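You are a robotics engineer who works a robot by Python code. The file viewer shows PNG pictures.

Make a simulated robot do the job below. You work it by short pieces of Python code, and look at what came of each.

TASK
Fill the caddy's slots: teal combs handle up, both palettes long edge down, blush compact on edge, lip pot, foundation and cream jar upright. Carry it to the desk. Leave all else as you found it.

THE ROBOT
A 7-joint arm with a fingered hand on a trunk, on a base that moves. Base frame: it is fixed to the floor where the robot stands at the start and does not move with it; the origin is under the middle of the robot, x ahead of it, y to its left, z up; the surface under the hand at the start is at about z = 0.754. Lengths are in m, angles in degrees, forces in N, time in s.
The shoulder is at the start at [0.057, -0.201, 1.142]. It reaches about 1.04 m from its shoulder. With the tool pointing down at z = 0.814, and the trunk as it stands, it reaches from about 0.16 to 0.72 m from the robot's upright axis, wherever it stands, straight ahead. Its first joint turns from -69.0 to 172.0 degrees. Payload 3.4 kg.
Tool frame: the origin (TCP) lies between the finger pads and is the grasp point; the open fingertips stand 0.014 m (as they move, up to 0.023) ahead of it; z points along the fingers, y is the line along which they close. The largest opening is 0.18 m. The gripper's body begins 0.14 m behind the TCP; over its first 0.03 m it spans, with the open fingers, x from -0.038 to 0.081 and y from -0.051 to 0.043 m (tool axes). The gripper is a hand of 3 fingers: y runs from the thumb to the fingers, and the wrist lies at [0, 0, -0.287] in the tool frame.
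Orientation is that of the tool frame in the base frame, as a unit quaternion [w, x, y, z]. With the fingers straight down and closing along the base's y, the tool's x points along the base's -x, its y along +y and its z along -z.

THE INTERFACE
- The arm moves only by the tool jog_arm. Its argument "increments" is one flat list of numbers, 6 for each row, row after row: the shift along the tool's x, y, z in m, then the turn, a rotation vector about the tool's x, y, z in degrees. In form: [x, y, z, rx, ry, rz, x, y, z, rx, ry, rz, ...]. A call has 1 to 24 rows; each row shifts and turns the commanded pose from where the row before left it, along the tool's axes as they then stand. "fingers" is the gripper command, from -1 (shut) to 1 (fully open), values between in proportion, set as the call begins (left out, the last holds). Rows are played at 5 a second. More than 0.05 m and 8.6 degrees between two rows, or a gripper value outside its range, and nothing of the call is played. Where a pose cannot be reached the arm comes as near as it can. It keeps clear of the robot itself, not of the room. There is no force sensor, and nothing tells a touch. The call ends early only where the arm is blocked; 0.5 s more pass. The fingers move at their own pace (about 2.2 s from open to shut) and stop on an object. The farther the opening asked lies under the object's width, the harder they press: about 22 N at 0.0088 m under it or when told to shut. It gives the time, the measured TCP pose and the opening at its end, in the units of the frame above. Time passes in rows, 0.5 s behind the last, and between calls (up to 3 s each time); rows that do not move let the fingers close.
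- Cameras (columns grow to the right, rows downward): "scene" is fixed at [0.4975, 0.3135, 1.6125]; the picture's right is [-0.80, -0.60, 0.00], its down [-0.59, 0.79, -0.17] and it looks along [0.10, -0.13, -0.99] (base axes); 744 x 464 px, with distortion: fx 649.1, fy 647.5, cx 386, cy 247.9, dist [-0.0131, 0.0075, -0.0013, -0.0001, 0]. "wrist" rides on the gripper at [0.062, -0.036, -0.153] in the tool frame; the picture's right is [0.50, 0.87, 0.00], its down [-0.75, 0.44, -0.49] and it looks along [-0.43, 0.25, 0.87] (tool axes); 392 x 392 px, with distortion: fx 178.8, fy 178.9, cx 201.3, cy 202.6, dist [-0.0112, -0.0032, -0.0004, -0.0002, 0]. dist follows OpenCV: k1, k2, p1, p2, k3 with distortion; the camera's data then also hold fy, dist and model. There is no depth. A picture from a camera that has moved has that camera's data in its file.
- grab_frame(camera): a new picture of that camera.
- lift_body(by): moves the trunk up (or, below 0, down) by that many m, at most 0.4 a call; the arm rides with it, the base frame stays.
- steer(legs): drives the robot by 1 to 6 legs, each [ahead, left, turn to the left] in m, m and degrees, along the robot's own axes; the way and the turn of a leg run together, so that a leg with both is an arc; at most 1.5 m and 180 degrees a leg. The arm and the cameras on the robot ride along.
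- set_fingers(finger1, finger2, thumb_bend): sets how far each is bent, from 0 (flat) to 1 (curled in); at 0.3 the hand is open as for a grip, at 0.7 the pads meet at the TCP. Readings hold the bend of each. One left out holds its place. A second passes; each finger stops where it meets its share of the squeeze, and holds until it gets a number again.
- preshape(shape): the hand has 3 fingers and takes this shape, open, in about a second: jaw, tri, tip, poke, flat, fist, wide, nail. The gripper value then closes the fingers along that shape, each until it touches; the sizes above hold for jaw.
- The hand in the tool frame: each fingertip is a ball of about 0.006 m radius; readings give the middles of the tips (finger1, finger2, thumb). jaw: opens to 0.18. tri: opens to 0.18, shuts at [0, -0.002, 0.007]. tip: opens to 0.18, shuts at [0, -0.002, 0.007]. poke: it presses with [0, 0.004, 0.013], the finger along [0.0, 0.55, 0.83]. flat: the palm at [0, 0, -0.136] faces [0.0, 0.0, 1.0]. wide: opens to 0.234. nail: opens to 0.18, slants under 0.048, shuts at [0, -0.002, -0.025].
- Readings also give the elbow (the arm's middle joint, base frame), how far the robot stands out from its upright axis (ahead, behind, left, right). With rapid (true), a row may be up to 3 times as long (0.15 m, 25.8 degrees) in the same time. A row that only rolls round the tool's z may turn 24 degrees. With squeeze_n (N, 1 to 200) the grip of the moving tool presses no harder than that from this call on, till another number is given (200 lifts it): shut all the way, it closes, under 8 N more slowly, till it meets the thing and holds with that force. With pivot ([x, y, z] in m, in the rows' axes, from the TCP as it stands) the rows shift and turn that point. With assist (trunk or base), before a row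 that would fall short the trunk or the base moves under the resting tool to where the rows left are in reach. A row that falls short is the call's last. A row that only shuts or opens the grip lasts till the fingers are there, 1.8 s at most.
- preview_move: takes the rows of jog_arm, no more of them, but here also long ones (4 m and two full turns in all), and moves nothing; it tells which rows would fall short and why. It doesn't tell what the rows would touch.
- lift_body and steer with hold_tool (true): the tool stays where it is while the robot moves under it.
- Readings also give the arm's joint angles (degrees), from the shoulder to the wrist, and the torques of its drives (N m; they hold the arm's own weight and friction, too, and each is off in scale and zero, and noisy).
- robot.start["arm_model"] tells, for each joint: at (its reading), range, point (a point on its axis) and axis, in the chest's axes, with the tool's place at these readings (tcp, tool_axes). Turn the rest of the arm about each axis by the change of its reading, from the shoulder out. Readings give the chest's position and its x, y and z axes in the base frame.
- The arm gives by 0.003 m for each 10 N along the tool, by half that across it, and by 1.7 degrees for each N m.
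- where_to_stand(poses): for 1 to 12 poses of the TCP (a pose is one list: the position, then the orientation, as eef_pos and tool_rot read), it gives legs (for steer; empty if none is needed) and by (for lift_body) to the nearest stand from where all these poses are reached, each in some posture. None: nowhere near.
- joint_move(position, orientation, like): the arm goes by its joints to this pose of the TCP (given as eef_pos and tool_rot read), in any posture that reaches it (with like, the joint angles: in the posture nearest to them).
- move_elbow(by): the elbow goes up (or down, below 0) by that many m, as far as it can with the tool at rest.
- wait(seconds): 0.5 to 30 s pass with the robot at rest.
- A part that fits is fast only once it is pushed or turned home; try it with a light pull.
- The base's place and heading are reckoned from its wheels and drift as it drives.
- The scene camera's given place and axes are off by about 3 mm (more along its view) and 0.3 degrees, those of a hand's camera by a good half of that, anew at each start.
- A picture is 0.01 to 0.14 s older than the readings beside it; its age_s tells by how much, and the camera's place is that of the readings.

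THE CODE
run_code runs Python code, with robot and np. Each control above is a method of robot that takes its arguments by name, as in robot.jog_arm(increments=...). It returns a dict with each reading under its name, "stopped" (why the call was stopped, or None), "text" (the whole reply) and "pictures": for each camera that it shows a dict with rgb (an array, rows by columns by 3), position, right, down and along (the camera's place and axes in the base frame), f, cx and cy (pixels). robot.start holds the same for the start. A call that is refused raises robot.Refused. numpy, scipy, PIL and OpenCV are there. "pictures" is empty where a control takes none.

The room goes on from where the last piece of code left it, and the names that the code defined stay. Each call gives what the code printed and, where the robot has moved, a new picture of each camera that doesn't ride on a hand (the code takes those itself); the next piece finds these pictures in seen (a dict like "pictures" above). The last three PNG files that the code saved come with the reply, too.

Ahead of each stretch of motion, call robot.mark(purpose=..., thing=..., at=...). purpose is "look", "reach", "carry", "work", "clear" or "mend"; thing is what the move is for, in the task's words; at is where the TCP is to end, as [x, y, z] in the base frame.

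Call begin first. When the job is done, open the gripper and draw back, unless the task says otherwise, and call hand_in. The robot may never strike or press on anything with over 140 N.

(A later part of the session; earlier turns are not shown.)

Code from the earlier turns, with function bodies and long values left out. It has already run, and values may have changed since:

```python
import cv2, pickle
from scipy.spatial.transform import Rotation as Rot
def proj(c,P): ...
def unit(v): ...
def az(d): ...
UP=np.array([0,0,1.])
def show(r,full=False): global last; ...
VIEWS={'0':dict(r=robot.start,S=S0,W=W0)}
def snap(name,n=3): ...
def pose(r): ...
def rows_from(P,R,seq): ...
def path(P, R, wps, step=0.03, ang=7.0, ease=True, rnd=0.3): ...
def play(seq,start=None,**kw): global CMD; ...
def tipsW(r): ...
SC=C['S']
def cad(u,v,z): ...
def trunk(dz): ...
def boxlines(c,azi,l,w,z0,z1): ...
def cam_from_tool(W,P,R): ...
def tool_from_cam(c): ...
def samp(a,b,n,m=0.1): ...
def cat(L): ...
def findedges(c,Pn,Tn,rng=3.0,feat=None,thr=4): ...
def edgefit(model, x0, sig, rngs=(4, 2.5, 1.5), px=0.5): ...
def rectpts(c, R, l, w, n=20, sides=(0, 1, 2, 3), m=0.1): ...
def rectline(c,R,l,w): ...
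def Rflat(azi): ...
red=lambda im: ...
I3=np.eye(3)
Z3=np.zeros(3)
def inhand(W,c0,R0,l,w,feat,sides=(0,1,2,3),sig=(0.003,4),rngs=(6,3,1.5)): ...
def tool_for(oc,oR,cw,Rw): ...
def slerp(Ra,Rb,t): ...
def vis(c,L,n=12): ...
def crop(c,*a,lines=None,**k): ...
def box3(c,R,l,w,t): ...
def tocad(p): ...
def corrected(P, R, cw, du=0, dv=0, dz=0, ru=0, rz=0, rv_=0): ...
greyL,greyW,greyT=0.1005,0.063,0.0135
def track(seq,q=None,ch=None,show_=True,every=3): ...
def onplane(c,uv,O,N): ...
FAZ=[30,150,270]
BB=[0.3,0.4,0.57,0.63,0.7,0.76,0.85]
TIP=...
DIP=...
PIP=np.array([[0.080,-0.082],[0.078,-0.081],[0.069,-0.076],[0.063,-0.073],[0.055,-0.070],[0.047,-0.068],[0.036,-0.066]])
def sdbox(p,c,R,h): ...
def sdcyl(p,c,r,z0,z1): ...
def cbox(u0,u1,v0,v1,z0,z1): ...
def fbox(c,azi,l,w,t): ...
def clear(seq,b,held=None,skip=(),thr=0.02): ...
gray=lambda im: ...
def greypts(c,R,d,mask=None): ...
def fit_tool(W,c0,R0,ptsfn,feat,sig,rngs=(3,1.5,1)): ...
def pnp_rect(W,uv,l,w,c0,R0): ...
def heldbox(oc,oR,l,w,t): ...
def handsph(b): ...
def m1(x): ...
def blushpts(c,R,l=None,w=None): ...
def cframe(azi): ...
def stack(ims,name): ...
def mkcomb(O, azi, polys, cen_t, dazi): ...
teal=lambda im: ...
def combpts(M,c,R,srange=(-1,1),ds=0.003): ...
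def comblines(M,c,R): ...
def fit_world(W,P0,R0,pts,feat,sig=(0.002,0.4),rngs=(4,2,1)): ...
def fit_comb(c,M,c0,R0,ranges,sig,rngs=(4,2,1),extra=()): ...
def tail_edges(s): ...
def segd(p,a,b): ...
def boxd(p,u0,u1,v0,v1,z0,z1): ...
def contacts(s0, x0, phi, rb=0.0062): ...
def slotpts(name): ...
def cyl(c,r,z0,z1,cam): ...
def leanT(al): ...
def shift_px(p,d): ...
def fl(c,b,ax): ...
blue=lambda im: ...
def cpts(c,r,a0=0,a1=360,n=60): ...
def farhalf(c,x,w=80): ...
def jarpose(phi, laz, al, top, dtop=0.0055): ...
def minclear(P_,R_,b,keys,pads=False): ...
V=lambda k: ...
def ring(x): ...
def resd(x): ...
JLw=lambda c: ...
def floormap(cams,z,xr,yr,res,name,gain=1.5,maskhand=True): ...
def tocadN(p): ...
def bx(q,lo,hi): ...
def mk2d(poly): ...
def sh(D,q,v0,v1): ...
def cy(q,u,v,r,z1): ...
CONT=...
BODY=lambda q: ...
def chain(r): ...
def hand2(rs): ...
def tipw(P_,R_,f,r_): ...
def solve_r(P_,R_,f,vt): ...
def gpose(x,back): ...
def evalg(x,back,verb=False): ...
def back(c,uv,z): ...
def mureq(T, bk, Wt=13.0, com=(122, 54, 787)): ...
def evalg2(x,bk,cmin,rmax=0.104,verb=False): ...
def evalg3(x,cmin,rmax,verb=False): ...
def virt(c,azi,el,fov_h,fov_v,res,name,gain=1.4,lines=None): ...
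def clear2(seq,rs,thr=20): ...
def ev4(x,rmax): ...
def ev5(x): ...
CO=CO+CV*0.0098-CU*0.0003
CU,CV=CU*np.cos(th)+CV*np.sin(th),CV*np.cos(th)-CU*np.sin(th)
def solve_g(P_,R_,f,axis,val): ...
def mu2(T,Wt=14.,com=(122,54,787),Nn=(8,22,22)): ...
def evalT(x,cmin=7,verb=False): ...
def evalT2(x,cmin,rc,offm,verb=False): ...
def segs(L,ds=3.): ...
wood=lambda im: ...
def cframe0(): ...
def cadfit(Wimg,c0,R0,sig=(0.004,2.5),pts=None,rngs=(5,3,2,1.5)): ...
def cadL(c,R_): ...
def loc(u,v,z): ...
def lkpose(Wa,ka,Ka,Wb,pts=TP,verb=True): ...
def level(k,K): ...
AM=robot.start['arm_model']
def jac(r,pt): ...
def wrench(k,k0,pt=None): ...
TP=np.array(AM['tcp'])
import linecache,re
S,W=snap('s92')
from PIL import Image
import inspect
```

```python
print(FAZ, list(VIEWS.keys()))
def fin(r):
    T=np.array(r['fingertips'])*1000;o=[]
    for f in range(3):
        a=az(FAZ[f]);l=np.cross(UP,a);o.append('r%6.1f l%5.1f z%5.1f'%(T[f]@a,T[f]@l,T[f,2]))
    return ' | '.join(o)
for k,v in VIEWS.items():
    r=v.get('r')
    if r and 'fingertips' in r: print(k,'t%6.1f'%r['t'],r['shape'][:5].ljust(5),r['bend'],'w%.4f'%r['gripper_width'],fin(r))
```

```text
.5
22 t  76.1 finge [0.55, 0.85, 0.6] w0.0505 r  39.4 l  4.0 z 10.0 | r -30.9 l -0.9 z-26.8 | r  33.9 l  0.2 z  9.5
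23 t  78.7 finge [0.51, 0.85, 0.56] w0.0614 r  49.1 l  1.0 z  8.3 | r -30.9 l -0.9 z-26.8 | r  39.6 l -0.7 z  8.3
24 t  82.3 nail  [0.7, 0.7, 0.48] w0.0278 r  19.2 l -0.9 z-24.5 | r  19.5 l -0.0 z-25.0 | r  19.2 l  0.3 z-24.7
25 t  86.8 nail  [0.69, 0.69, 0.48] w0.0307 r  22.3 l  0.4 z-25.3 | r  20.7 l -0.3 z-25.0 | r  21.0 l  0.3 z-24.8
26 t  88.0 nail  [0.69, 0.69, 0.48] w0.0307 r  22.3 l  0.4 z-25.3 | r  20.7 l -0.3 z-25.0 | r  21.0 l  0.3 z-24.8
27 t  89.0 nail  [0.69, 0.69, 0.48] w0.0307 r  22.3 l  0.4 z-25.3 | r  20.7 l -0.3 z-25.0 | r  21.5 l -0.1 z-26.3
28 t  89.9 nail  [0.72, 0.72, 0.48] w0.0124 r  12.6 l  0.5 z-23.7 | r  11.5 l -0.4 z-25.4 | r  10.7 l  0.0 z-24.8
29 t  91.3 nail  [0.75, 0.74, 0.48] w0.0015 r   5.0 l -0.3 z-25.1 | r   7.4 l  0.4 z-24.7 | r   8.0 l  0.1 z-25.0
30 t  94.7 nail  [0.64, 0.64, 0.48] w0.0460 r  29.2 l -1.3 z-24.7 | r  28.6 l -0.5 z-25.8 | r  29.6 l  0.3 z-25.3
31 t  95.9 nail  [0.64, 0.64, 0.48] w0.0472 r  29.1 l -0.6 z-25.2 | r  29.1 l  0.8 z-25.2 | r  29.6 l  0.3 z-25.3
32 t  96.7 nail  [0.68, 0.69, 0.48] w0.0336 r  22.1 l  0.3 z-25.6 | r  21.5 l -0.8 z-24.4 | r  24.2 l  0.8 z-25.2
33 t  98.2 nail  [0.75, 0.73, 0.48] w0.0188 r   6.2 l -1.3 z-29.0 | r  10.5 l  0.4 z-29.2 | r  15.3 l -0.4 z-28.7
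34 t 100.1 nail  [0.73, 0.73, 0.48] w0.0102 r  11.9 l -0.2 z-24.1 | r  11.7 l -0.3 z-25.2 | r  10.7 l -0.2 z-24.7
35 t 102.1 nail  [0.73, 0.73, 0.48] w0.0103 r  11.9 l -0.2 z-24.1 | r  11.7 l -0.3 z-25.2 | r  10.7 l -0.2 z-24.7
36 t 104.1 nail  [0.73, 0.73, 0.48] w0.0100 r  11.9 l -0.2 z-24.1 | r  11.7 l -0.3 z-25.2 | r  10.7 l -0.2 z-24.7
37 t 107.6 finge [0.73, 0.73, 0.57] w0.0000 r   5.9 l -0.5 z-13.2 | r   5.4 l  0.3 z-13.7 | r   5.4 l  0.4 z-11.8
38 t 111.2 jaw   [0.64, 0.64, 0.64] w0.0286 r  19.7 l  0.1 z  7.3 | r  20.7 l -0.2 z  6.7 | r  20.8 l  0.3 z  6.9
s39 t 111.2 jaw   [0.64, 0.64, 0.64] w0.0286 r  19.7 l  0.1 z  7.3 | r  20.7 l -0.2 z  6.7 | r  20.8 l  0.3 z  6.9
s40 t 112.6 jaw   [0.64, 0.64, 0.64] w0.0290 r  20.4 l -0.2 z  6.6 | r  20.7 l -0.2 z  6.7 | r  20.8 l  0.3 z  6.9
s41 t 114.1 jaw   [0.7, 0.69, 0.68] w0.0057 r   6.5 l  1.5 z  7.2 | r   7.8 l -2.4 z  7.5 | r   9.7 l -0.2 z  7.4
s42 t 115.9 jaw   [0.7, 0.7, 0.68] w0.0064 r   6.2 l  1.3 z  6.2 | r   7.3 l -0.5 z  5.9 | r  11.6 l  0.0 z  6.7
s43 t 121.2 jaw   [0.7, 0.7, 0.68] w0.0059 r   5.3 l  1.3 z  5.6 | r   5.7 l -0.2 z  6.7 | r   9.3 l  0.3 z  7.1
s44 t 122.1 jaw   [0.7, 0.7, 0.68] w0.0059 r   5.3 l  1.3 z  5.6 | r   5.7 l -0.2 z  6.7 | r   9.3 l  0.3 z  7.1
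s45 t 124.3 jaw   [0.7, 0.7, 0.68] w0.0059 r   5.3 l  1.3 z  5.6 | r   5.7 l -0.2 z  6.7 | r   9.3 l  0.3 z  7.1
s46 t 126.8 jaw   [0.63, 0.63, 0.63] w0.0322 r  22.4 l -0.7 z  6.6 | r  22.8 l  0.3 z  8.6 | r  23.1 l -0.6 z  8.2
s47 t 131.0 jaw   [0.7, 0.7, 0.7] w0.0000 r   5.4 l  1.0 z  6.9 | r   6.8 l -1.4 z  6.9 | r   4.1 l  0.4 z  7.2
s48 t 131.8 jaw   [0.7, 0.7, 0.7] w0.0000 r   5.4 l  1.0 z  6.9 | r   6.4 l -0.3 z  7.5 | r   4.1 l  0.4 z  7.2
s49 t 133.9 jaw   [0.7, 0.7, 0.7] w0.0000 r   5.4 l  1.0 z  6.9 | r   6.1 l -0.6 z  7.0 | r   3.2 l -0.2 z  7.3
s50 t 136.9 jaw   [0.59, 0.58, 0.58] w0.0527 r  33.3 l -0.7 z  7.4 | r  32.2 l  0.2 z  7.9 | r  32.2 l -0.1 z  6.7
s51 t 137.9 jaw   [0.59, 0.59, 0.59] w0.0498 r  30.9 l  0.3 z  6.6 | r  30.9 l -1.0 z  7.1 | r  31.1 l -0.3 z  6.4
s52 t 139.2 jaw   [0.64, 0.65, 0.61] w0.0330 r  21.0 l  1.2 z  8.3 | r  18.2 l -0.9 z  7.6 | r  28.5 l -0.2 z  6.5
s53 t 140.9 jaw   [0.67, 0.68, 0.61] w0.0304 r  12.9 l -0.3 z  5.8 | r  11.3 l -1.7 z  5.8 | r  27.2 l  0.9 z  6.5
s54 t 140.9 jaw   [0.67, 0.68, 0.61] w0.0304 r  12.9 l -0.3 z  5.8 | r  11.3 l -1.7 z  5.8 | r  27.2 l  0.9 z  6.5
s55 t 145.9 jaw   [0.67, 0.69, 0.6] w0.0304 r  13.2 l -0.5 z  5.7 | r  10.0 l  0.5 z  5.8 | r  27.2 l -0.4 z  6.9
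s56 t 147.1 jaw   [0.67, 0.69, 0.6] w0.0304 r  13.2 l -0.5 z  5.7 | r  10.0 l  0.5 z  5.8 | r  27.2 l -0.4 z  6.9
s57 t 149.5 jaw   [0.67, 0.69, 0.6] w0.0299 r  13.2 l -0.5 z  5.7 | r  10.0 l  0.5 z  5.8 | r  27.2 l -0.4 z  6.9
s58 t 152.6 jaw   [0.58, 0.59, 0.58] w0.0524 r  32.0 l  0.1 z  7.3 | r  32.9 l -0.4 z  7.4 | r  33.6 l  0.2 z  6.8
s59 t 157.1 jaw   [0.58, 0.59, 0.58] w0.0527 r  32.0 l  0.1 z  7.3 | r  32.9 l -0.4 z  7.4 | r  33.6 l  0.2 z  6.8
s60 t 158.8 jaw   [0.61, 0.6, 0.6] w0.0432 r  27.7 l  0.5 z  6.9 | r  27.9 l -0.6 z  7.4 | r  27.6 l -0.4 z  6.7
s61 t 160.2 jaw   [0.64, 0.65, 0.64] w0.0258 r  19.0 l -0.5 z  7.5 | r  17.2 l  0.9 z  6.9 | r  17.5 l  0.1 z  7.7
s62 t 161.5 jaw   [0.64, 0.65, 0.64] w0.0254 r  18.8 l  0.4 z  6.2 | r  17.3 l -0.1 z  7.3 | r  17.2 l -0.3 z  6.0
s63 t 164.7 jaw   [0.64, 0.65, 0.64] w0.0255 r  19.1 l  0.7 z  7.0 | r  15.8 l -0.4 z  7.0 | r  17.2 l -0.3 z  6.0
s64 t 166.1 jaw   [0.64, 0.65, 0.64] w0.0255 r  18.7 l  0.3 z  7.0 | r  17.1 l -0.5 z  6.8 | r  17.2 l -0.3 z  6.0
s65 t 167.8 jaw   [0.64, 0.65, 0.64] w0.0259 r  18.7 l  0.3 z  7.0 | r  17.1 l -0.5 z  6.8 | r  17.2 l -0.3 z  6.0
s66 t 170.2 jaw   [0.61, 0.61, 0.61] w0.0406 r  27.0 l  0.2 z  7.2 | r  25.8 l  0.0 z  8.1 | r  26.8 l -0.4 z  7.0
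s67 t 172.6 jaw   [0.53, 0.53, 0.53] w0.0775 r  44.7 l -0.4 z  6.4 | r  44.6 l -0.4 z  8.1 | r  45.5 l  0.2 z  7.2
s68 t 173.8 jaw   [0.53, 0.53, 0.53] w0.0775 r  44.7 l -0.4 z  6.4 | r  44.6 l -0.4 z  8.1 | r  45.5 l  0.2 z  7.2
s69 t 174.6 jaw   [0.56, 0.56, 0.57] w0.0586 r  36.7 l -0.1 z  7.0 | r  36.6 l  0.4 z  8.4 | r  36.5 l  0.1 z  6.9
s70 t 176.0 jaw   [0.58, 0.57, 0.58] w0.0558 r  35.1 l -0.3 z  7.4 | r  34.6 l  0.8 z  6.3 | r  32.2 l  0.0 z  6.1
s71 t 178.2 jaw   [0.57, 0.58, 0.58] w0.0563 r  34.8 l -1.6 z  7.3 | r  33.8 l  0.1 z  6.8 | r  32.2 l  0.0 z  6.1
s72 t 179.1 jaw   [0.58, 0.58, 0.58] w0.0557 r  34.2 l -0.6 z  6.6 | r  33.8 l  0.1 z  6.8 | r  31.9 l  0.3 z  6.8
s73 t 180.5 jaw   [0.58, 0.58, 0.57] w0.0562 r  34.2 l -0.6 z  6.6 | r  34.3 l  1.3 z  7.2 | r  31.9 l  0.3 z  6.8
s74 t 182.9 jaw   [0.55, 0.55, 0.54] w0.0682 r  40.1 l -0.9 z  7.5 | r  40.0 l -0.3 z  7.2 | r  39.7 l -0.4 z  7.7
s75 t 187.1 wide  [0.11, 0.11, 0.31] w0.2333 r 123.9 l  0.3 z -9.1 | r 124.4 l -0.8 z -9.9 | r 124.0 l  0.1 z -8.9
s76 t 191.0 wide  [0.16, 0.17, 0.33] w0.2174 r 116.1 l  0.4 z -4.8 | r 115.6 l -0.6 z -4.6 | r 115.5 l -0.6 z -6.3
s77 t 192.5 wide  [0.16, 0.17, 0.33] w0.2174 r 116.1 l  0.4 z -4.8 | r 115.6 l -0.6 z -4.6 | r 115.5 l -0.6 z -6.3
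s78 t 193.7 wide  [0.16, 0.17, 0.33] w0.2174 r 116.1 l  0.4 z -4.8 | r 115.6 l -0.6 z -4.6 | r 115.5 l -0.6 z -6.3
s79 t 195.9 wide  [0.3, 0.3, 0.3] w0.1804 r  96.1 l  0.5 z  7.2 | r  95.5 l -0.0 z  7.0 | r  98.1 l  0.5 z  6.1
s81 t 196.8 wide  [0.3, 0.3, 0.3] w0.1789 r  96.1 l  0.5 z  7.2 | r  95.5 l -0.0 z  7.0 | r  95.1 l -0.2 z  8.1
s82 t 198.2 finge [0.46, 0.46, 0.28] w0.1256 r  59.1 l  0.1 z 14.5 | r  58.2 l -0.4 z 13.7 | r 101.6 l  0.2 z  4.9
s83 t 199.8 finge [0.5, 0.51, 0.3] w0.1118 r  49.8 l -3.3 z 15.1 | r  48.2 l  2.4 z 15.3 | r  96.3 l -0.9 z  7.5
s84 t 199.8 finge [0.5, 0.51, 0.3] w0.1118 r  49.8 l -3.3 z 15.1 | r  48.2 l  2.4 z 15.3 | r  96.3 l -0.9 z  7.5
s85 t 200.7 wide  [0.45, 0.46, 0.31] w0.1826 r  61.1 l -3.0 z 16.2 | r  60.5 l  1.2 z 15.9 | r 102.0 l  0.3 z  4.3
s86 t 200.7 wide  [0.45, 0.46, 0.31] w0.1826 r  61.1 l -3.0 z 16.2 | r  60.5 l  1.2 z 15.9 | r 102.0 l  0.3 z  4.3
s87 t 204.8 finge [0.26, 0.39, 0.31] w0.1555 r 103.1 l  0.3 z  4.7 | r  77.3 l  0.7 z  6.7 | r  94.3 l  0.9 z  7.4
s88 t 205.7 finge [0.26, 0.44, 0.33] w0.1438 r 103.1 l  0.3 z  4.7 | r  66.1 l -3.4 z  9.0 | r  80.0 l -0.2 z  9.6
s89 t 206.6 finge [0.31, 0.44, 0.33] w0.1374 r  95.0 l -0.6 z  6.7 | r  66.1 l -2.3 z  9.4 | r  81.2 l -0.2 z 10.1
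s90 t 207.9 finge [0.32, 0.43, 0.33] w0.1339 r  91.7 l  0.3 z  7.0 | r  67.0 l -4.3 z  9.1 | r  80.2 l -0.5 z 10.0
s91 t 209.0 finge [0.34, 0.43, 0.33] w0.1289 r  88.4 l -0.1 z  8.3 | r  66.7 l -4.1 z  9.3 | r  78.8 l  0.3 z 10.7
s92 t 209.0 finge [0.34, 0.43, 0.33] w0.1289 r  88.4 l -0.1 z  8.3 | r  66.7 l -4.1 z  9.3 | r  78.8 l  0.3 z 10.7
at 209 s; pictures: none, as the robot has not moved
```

```python
print(FAZ)
for k,v in list(VIEWS.items())[:26]:
    r=v.get('r')
    if r and 'fingertips' in r: print(k,'t%6.1f'%r['t'],r['shape'][:5].ljust(5),r['bend'],'w%.4f'%r['gripper_width'],fin(r))
print([k for k in robot.start.keys()])
print(robot.start['text'][:3000])
for k in ['s78','s79','s81','s82','s83','s85','s87','s88','s89','s90','s91']:
    r=VIEWS[k]['r'];print(k,r['eef_pos'],r['tool_rot'],r['joint torques'])
print(CONT.keys())
```

```text
[30, 150, 270]
0 t   0.0 jaw   [0.3, 0.3, 0.3] w0.1798 r  96.1 l -0.2 z  6.9 | r  96.4 l -0.4 z  7.0 | r  95.6 l -0.3 z  6.8
1 t   4.9 jaw   [0.3, 0.3, 0.3] w0.1798 r  96.1 l -0.2 z  6.9 | r  96.4 l -0.4 z  7.0 | r  95.6 l -0.3 z  6.8
2 t   7.4 jaw   [0.57, 0.56, 0.56] w0.0608 r  36.4 l -0.6 z  7.5 | r  36.4 l  0.8 z  8.8 | r  37.2 l  0.4 z  8.5
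3 t  11.0 jaw   [0.63, 0.62, 0.63] w0.0324 r  20.9 l  0.2 z  7.2 | r  25.5 l -2.0 z  7.1 | r  22.1 l  0.1 z  7.2
4 t  14.2 jaw   [0.64, 0.62, 0.63] w0.0324 r  20.9 l  0.2 z  7.2 | r  25.2 l -0.5 z  7.4 | r  22.1 l  0.1 z  7.2
5 t  18.9 jaw   [0.58, 0.58, 0.58] w0.0514 r  32.9 l  0.3 z  6.9 | r  32.1 l  0.3 z  7.1 | r  31.6 l -0.1 z  6.9
6 t  23.6 finge [0.37, 0.65, 0.37] w0.1245 r  80.4 l  0.1 z  6.5 | r  17.7 l  0.1 z  7.3 | r  81.3 l  0.1 z  7.3
7 t  26.6 finge [0.41, 0.71, 0.41] w0.1043 r  71.2 l  1.4 z  9.7 | r   2.9 l -0.3 z  4.7 | r  65.2 l -0.5 z  8.7
8 t  28.7 finge [0.41, 0.71, 0.41] w0.1041 r  71.3 l  0.5 z  9.3 | r   1.8 l  0.0 z  4.6 | r  65.6 l -0.4 z  9.1
9 t  33.4 finge [0.41, 0.72, 0.41] w0.1042 r  71.3 l  0.5 z  9.3 | r   0.9 l  0.8 z  4.3 | r  65.6 l -0.4 z  9.1
10 t  36.0 finge [0.41, 0.72, 0.41] w0.1042 r  71.3 l  0.5 z  9.3 | r   0.9 l  0.8 z  4.3 | r  65.6 l -0.4 z  9.1
11 t  39.5 finge [0.4, 0.76, 0.4] w0.1138 r  73.6 l -0.5 z  6.5 | r -11.3 l -0.4 z -3.5 | r  73.9 l  0.4 z  6.7
12 t  45.9 finge [0.4, 0.85, 0.4] w0.1138 r  73.6 l -0.5 z  6.5 | r -30.9 l -0.9 z-26.8 | r  73.9 l  0.4 z  6.7
13 t  48.3 finge [0.44, 0.85, 0.47] w0.0945 r  65.8 l  5.6 z  7.6 | r -30.9 l -0.9 z-26.8 | r  56.8 l  0.3 z  6.8
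14 t  49.4 finge [0.44, 0.85, 0.47] w0.0940 r  65.8 l  5.6 z  7.6 | r -30.9 l -0.9 z-26.8 | r  57.6 l  0.0 z  8.2
15 t  54.5 finge [0.44, 0.85, 0.47] w0.0940 r  64.6 l  5.2 z  7.2 | r -30.9 l -0.9 z-26.8 | r  57.6 l  0.0 z  8.2
16 t  56.5 finge [0.44, 0.85, 0.47] w0.0940 r  64.6 l  5.2 z  7.2 | r -30.9 l -0.9 z-26.8 | r  57.6 l  0.0 z  8.2
17 t  58.0 finge [0.4, 0.85, 0.42] w0.1111 r  74.3 l  0.9 z  7.3 | r -30.9 l -0.9 z-26.8 | r  70.1 l -0.3 z  6.9
18 t  65.4 finge [0.51, 0.85, 0.5] w0.0728 r  50.2 l -0.2 z  7.2 | r -30.9 l -0.9 z-26.8 | r  51.7 l  0.1 z  7.7
19 t  68.0 finge [0.55, 0.85, 0.6] w0.0510 r  39.7 l  2.2 z  9.9 | r -30.9 l -0.9 z-26.8 | r  35.5 l  0.8 z  8.6
20 t  69.3 finge [0.55, 0.85, 0.6] w0.0511 r  39.4 l  4.0 z 10.0 | r -30.9 l -0.9 z-26.8 | r  33.9 l  0.2 z  9.5
21 t  74.3 finge [0.55, 0.85, 0.6] w0.0505 r  39.4 l  4.0 z 10.0 | r -30.9 l -0.9 z-26.8 | r  33.9 l  0.2 z  9.5
22 t  76.1 finge [0.55, 0.85, 0.6] w0.0505 r  39.4 l  4.0 z 10.0 | r -30.9 l -0.9 z-26.8 | r  33.9 l  0.2 z  9.5
23 t  78.7 finge [0.51, 0.85, 0.56] w0.0614 r  49.1 l  1.0 z  8.3 | r -30.9 l -0.9 z-26.8 | r  39.6 l -0.7 z  8.3
24 t  82.3 nail  [0.7, 0.7, 0.48] w0.0278 r  19.2 l -0.9 z-24.5 | r  19.5 l -0.0 z-25.0 | r  19.2 l  0.3 z-24.7
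25 t  86.8 nail  [0.69, 0.69, 0.48] w0.0307 r  22.3 l  0.4 z-25.3 | r  20.7 l -0.3 z-25.0 | r  21.0 l  0.3 z-24.8
['stopped', 'text', 't', 'eef_pos', 'tool_rot', 'gripper_width', 'shape', 'bend', 'fingertips', 'joint angles', 'joint torques', 'elbow', 'trunk travel left (down, up)', 'robot x, y, heading', 'stands out', 'chest position', 'chest axes', 'pictures', 'arm_model']
t: 0.0
eef_pos: [0.4434, 0.0137, 0.973]
tool_rot: [0.0, 0.0, 1.0, 0.0]
gripper_width: 0.1798
shape: jaw
bend: [0.3, 0.3, 0.3]
fingertips: [[0.0833, 0.0479, 0.0069], [-0.0833, 0.0485, 0.007], [-0.0003, -0.0956, 0.0068]]
joint angles: [89.1, 21.8, -61.4, 126.0, 99.2, -115.1, 14.3]
joint torques: [23.73, -1.11, 10.82, -1.6, -0.63, 0.15, 0.0]
elbow: [0.4237, -0.3187, 1.1036]
trunk travel left (down, up): [-0.25, 0.292]
robot x, y, heading: [-0.0023, -0.0006, 0.2]
stands out: [0.536, 0.255, 0.235, 0.397]
chest position: [0.0418, -0.0032, 1.1434]
chest axes: [[0.9919, 0.0003, -0.1272], [0.0, 1.0, 0.0027], [0.1272, -0.0027, 0.9919]]
s78 [0.5049, 0.1771, 0.7824] [0.064, 0.707, 0.703, -0.043] [24.77, 0.17, 11.6, -0.03, -0.82, 0.15, 0.04]
s79 [0.5047, 0.1763, 0.7814] [0.063, 0.707, 0.703, -0.046] [27.16, 0.42, 13.17, -2.08, -2.26, 1.15, 0.04]
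s81 [0.5026, 0.1798, 0.7788] [0.027, 0.706, 0.706, -0.043] [28.66, 0.08, 15.46, -2.45, -2.08, 1.35, -0.02]
s82 [0.5101, 0.1802, 0.7799] [0.032, 0.707, 0.706, -0.037] [23.6, 0.76, 10.14, 1.97, 0.76, -0.92, 0.1]
s83 [0.5078, 0.1773, 0.7972] [0.026, 0.706, 0.707, -0.042] [23.64, 0.04, 10.5, 2.53, 0.93, -0.87, 0.12]
s85 [0.5047, 0.1781, 0.7961] [0.024, 0.707, 0.706, -0.043] [25.51, 0.63, 11.76, -0.26, -0.73, 0.19, 0.03]
s87 [0.4766, 0.1992, 0.7842] [0.057, 0.563, 0.825, 0.015] [22.94, 0.1, 11.64, 0.77, -0.74, 0.17, 0.02]
s88 [0.476, 0.1963, 0.7852] [0.055, 0.564, 0.824, 0.011] [23.85, -2.0, 13.66, 0.51, -1.2, 1.45, -0.06]
s89 [0.4754, 0.1996, 0.785] [0.057, 0.561, 0.826, 0.012] [23.65, 0.26, 12.39, 0.28, -1.16, 0.85, 0.12]
s90 [0.4783, 0.1997, 0.7911] [0.054, 0.563, 0.825, 0.017] [28.28, 1.6, 16.26, 1.01, -1.63, -0.37, -0.07]
s91 [0.4794, 0.2005, 0.8031] [0.054, 0.563, 0.825, 0.017] [26.81, 0.8, 15.76, 1.06, -1.4, -0.13, -0.11]
dict_keys(['pink', 'wide', 'tail', 'fou', 'grey', 'blush', 'jar'])
at 209 s; pictures: none, as the robot has not moved
```

```python
print(np.round(BB,2));print(np.round(TIP*1000,1).tolist());print(np.round(DIP*1000,1).tolist());print(np.round(PIP*1000,1).tolist())
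ct=cam_from_tool(W,Z3,I3)
im=cv2.resize(W['rgb'],None,fx=3,fy=3,interpolation=cv2.INTER_CUBIC)
im=np.clip(im.astype(float)*1.5,0,255).astype(np.uint8)
for f,r_ in enumerate((0.0884,0.0667,0.0788)):
    pts=np.array([az(FAZ[f])*x[0]+UP*x[1] for x in chain(r_)]);pts[0]=last['fingertips'][f]
    q=(proj(ct,pts)+0.5)*3
    for p,x in zip(q,pts):
        d=(x-ct['position'])@ct['along'] if isinstance(ct,dict) else 0.15
        cv2.circle(im,tuple(int(a) for a in p),int(0.006/d*179*3),(255,255,0),1)
Image.fromarray(im).save('W.png')
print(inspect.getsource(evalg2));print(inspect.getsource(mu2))
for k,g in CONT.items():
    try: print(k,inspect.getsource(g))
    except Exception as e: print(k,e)
```

```text
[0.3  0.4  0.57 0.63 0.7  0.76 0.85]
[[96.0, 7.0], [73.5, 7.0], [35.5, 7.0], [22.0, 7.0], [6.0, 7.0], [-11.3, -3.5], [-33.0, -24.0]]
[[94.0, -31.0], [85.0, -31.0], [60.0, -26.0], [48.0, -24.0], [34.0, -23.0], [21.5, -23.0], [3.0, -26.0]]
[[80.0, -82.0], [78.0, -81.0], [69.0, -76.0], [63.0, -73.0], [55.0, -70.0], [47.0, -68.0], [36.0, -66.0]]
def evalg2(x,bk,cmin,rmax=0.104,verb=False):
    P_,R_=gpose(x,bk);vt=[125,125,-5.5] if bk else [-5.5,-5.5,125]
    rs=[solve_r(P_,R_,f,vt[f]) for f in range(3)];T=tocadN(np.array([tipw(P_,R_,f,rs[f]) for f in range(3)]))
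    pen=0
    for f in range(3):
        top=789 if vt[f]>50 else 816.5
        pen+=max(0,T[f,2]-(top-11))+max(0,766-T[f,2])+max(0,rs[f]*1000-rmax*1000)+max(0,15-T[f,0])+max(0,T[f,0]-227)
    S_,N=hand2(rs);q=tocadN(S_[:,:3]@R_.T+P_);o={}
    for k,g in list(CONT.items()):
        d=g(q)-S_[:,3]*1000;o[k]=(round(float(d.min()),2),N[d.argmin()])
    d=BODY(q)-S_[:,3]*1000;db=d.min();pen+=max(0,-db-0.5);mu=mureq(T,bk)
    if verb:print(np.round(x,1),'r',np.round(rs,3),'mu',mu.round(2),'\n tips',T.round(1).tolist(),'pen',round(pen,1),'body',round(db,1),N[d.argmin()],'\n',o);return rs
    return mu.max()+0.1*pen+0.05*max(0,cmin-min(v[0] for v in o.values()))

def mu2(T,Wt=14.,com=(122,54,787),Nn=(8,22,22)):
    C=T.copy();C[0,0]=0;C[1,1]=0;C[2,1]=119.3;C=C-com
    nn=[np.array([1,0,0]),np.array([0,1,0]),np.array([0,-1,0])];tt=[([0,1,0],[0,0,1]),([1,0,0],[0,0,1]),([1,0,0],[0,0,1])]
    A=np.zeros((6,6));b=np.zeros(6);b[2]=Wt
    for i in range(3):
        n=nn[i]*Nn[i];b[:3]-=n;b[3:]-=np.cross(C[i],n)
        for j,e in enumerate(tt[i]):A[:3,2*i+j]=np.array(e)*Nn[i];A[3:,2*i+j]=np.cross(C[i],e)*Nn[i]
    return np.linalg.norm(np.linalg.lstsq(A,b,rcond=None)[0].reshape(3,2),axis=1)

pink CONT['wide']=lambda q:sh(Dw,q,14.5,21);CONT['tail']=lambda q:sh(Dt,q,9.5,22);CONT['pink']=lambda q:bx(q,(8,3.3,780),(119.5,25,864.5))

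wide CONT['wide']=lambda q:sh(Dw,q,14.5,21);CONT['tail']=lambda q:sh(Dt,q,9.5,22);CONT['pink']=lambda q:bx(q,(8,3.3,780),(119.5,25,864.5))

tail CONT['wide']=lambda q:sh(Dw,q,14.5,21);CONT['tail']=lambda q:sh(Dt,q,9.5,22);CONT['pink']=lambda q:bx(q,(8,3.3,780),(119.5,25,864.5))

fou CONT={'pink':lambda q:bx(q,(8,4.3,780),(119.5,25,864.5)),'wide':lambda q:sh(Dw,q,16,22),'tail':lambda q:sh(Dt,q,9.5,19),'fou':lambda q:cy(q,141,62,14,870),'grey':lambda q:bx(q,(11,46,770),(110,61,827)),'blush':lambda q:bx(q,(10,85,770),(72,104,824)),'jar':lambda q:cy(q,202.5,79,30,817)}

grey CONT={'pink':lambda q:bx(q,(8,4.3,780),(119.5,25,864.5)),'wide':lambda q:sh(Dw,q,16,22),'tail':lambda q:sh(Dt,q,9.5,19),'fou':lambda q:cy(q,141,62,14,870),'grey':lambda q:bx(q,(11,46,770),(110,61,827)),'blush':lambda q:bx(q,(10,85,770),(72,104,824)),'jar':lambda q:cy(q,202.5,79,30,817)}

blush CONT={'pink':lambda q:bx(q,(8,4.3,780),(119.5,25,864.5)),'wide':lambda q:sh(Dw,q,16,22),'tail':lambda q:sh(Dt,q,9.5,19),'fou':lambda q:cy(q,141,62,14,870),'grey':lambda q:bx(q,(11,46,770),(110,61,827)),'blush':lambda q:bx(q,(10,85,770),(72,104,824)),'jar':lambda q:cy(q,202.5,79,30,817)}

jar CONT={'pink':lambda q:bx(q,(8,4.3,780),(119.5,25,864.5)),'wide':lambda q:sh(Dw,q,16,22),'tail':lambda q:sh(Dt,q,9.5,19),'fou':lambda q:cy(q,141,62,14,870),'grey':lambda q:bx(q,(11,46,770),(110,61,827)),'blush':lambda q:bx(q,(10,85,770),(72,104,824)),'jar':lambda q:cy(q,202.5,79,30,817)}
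at 209 s; pictures: W.png
```

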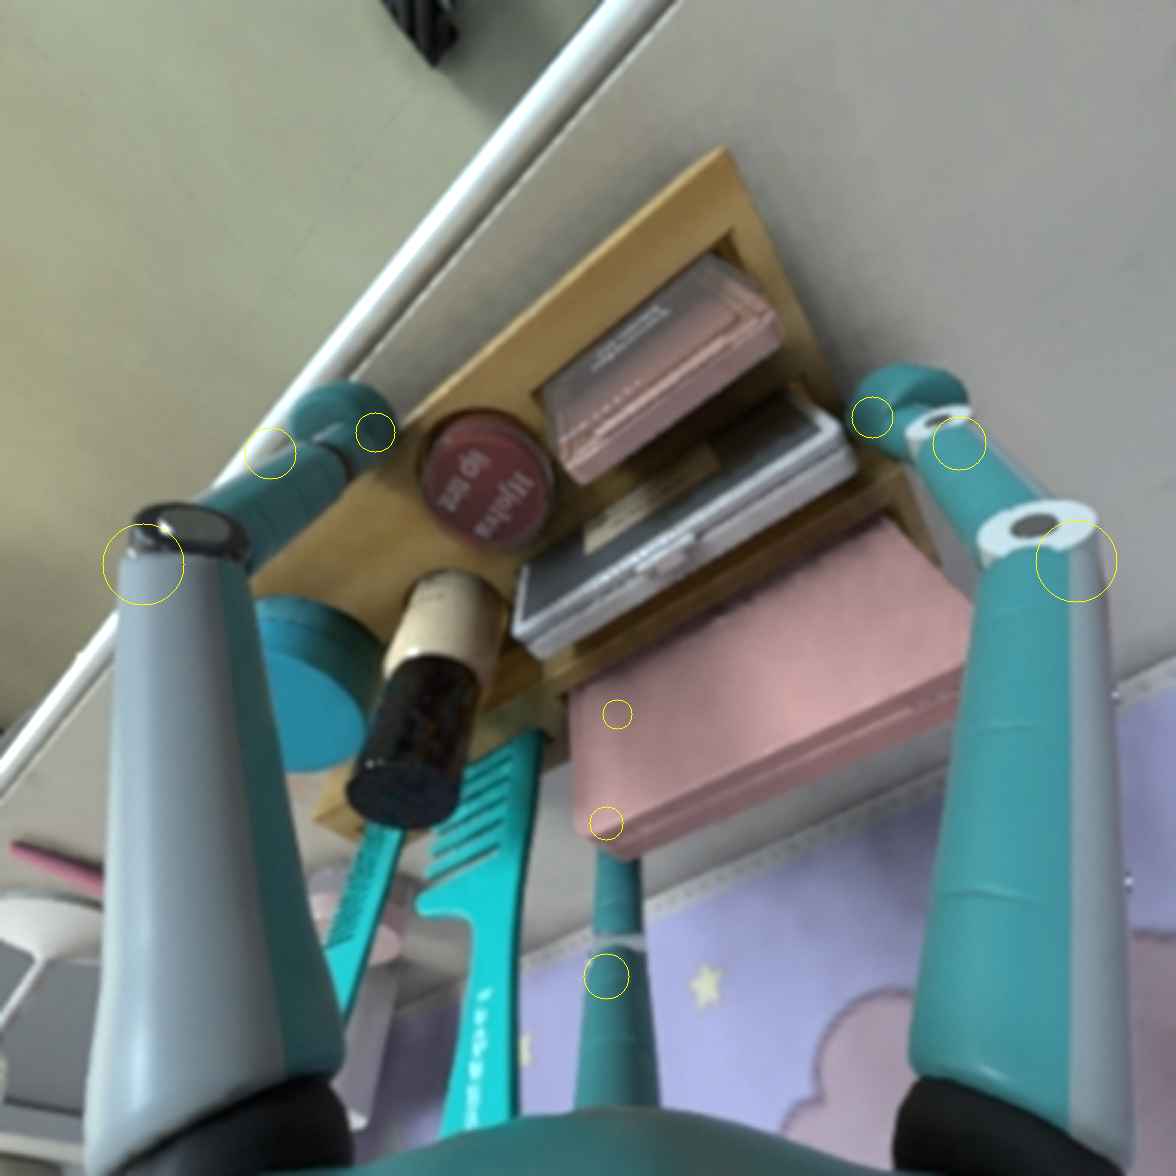

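```python
print(VIEWS['s87'].keys())
ims=[]
for k in ['0','s75','s87','s47','24','s67']:
    v=VIEWS[k] if k in VIEWS else VIEWS[int(k)]
    Wk=v['W'] if 'W' in v else v['wrist']
    im=cv2.resize(Wk['rgb'][80:300,40:392],None,fx=2.2,fy=2.2,interpolation=cv2.INTER_CUBIC)
    im=np.clip(im.astype(float)*1.5,0,255).astype(np.uint8)
    q=(proj(ct,np.array(v['r']['fingertips']))+0.5-[40,80])*2.2
    for p in q: cv2.circle(im,tuple(int(a) for a in p),14,(255,255,0),1)
    cv2.putText(im,k,(5,20),0,0.7,(255,255,255),2);ims.append(im)
Image.fromarray(np.vstack([np.hstack(ims[i:i+2]) for i in (0,2,4)])).save('W.png')
```

```text
dict_keys(['r', 'S', 'W'])
at 209 s; pictures: W.png
```

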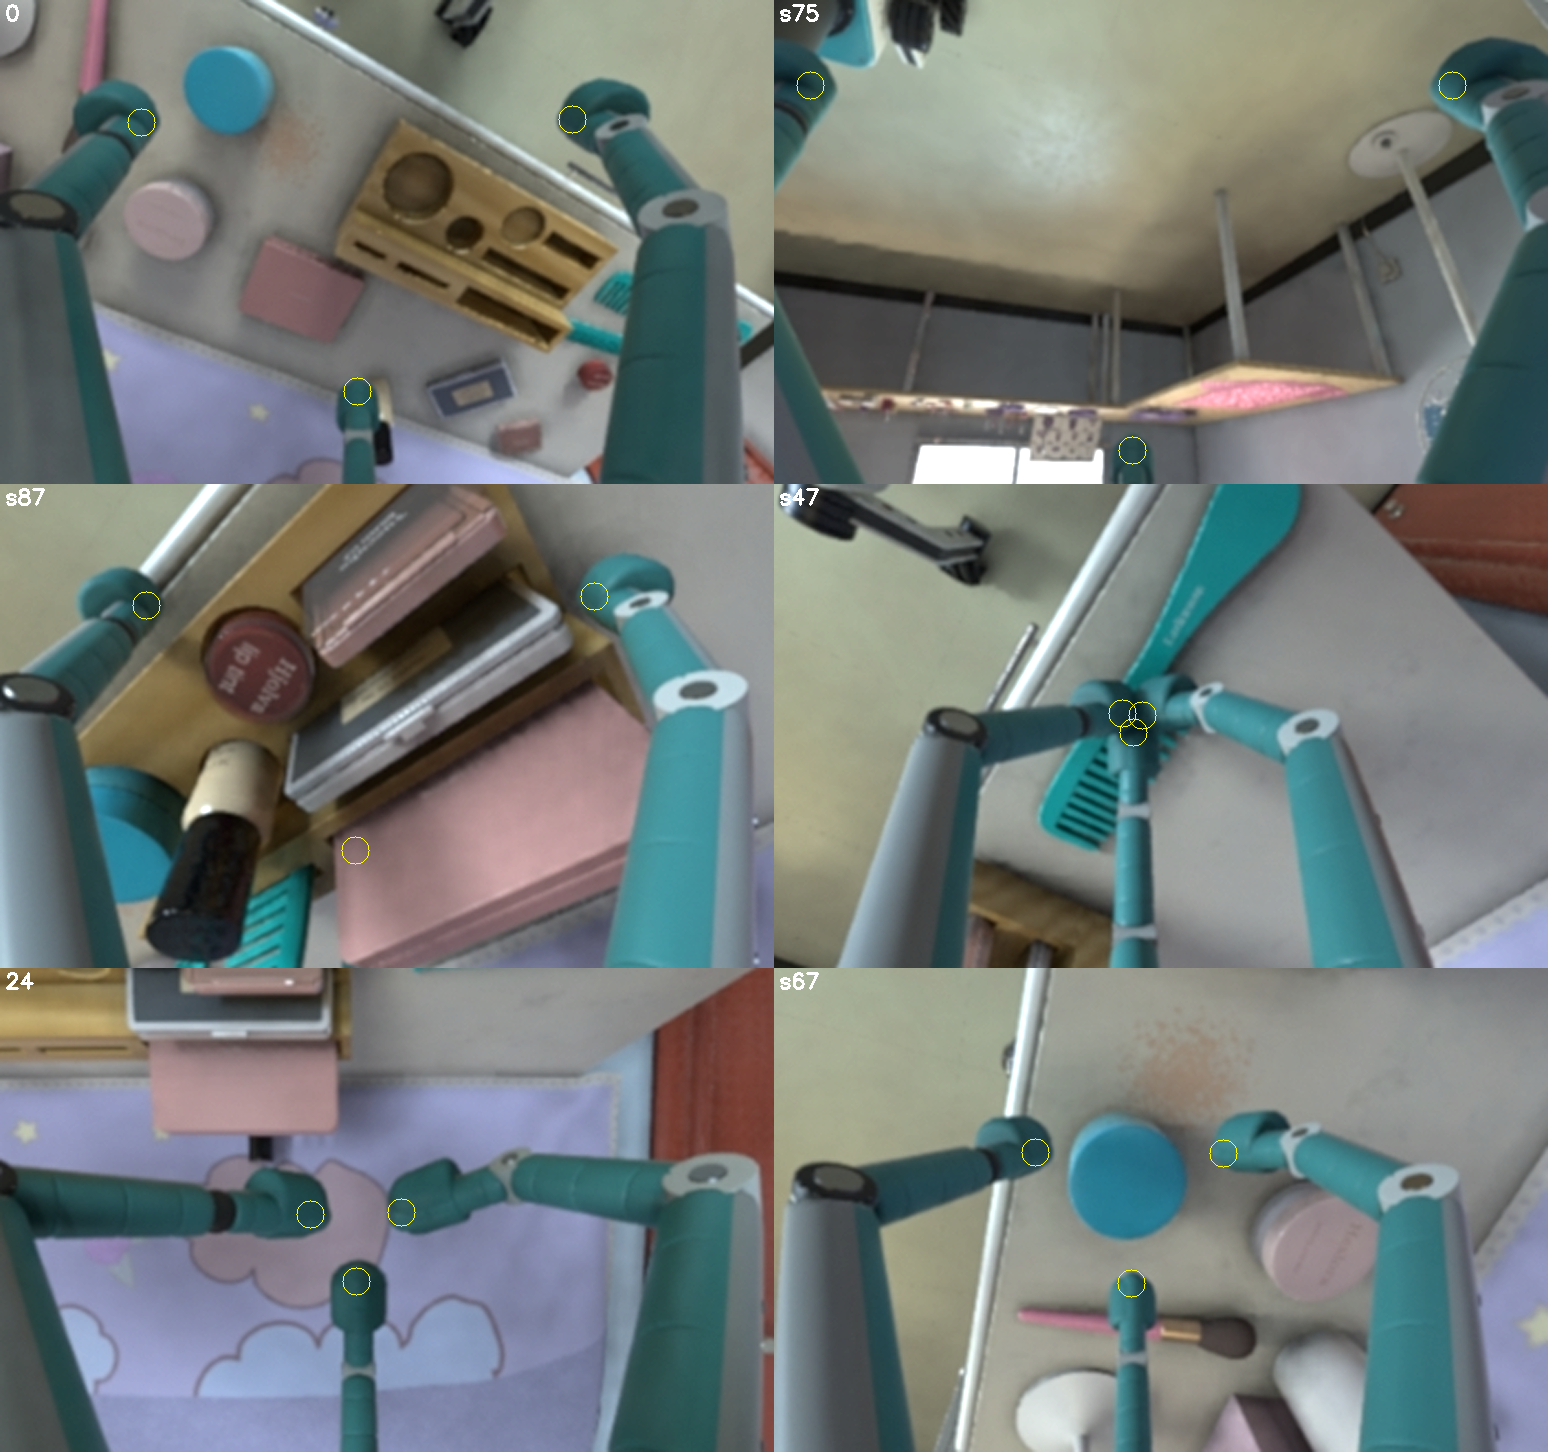

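```python
ims=[]
for k in ['s81','s82','s87','s88','s90','s92']:
    v=VIEWS[k];Wk=v['W']
    im=cv2.resize(Wk['rgb'][100:210,30:160],None,fx=4,fy=4,interpolation=cv2.INTER_CUBIC)
    im=np.clip(im.astype(float)*1.9,0,255).astype(np.uint8)
    q=(proj(ct,np.array(v['r']['fingertips']))+0.5-[30,100])*4
    for p in q: cv2.circle(im,tuple(int(a) for a in p),27,(255,255,0),1)
    cv2.putText(im,k,(5,20),0,0.7,(255,255,255),2);ims.append(im)
    print(k,(tipsW(v['r'])*1000).round(1).tolist())
Image.fromarray(np.vstack([np.hstack(ims[i:i+3]) for i in (0,3)])).save('W.png')
for k in ['s79','s81','s82','s83','s85']: wrench(k,'s78')
for k in ['s88','s89','s90','s91']: wrench(k,'s87')
print(CU,CV,CO)
```

```text
s81 [[550.8, 261.6, 762.3], [550.3, 96.8, 778.9], [407.3, 178.9, 772.9]]
s82 [[539.7, 229.6, 760.3], [539.4, 128.9, 771.0], [408.5, 180.1, 775.7]]
s87 [[493.0, 300.9, 777.3], [536.9, 150.3, 786.1], [389.8, 165.2, 768.4]]
s88 [[492.6, 297.9, 777.7], [530.2, 157.4, 783.5], [402.8, 166.6, 769.3]]
s90 [[493.2, 290.1, 782.7], [533.9, 161.0, 789.3], [405.3, 169.6, 774.1]]
s92 [[493.5, 287.6, 793.4], [534.7, 161.9, 801.0], [407.5, 171.6, 785.5]]
s79 force by hand [ 6.3 -0.4 -1.5] torque [ 0.17  0.   -0.26] res [ 0.24  0.33  0.04 -0.15  0.02  0.01  0.01]
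s81 force by hand [6.6 0.4 2.2] torque [ 0.46  0.28 -0.27] res [-0.08  0.48  0.84 -0.91  0.07  0.01 -0.02]
s82 force by hand [-6.6  0.1  2.9] torque [ 0.09 -0.01  0.1 ] res [ 0.42  0.28 -0.35  0.12  0.01  0.01 -0.01]
s83 force by hand [-7.1  1.2  3.5] torque [-0.01 -0.06  0.12] res [ 0.28  0.13 -0.32  0.24 -0.01  0.01 -0.  ]
s85 force by hand [ 0.1 -0.2  0.8] torque [ 0.2   0.07 -0.02] res [ 0.37  0.32 -0.12 -0.19  0.02  0.02 -0.01]
s88 force by hand [ 3.7  3.  -1.1] torque [ 0.06  0.16 -0.04] res [-0.07 -0.19  0.4  -0.36  0.03 -0.   -0.01]
s89 force by hand [ 2.5  0.7 -1.2] torque [ 0.16 -0.05 -0.15] res [ 0.12  0.58 -0.04  0.07  0.    0.02  0.01]
s90 force by hand [-0.9 -1.  12.1] torque [0.28 0.09 0.07] res [-0.41  0.92  0.75 -0.13  0.03  0.02 -0.02]
s91 force by hand [-0.6 -0.3  9.5] torque [0.2  0.12 0.11] res [-0.65  0.6   0.93 -0.21  0.02  0.   -0.02]
[ 0.0098 -1.      0.    ] [-1.     -0.0098  0.    ] [0.5224 0.2884 0.    ]
at 209 s; pictures: W.png
```

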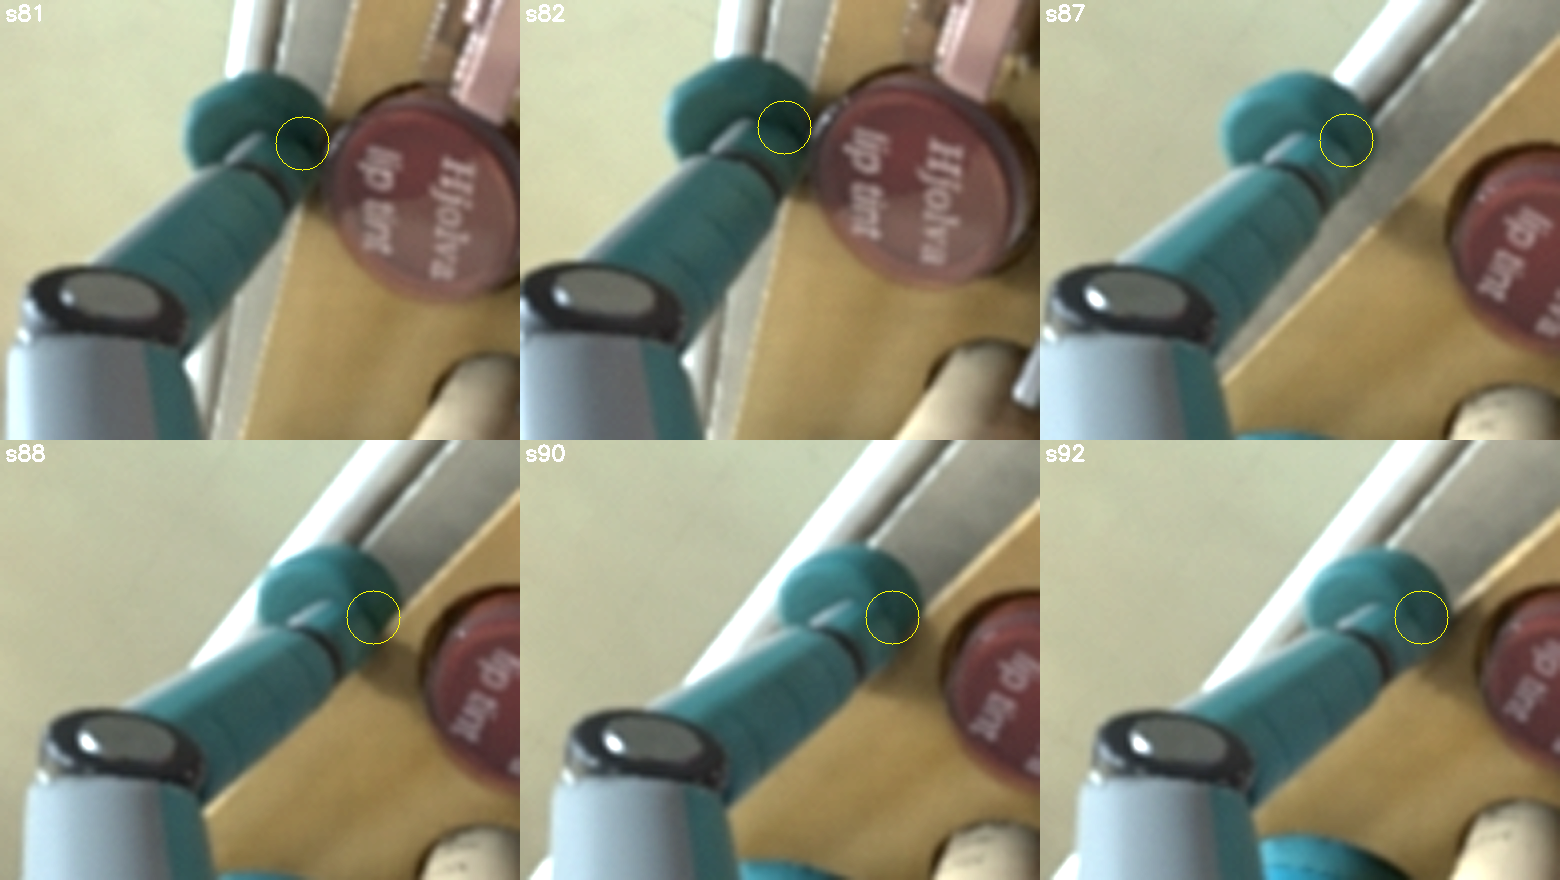

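```python
cands=[]
for k,v in VIEWS.items():
    r=v['r'];P,R=pose(r);S_=v['S']
    T=tipsW(r);q=proj(SC,T)
    view=unit(P-np.array(SC['position']));s=abs(view@R[:,2])
    if (q>25).all() and (q[:,0]<720).all() and (q[:,1]<440).all(): cands.append((round(float(s),2),k,round(float(np.linalg.norm(P-np.array(SC['position']))),2)))
cands.sort();print(cands[:30])
ims=[]
for s,k,d in cands[:24:2]:
    v=VIEWS[k];T=tipsW(v['r']);q=proj(SC,T);c=q.mean(0).astype(int);h=70
    big=cv2.copyMakeBorder(v['S']['rgb'],h,h,h,h,cv2.BORDER_CONSTANT)
    im=cv2.resize(big[c[1]:c[1]+2*h,c[0]:c[0]+2*h],None,fx=3,fy=3,interpolation=cv2.INTER_CUBIC)
    im=np.clip(im.astype(float)*1.6,0,255).astype(np.uint8)
    for p in q: cv2.circle(im,tuple(int(a) for a in (p-c+h+0.5)*3),2,(255,255,0),-1)
    cv2.putText(im,k,(5,20),0,0.7,(255,255,255),2);ims.append(im)
Image.fromarray(np.vstack([np.hstack(ims[i:i+4]) for i in (0,4,8)])).save('W.png')
```

```text
[(0.0, 's46', 0.74), (0.0, 's55', 0.62), (0.0, 's56', 0.66), (0.0, 's57', 0.71), (0.02, '11', 0.71), (0.04, '9', 0.7), (0.07, 's43', 0.68), (0.07, 's44', 0.69), (0.07, 's45', 0.75), (0.07, 's58', 0.71), (0.08, '10', 0.75), (0.23, '16', 0.79), (0.23, '17', 0.79), (0.29, '15', 0.75), (0.31, '23', 0.7), (0.34, '22', 0.79), (0.34, '24', 0.7), (0.38, '21', 0.76), (0.82, 's67', 0.88), (0.83, 's68', 0.91), (0.83, 's69', 0.91), (0.83, 's70', 0.87), (0.9, '0', 0.71), (0.91, 's71', 0.81), (0.91, 's72', 0.81), (0.91, 's73', 0.84), (0.91, 's74', 0.81), (0.92, 's63', 0.73), (0.92, 's66', 0.74), (0.93, '6', 0.85)]
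at 209 s; pictures: W.png
```

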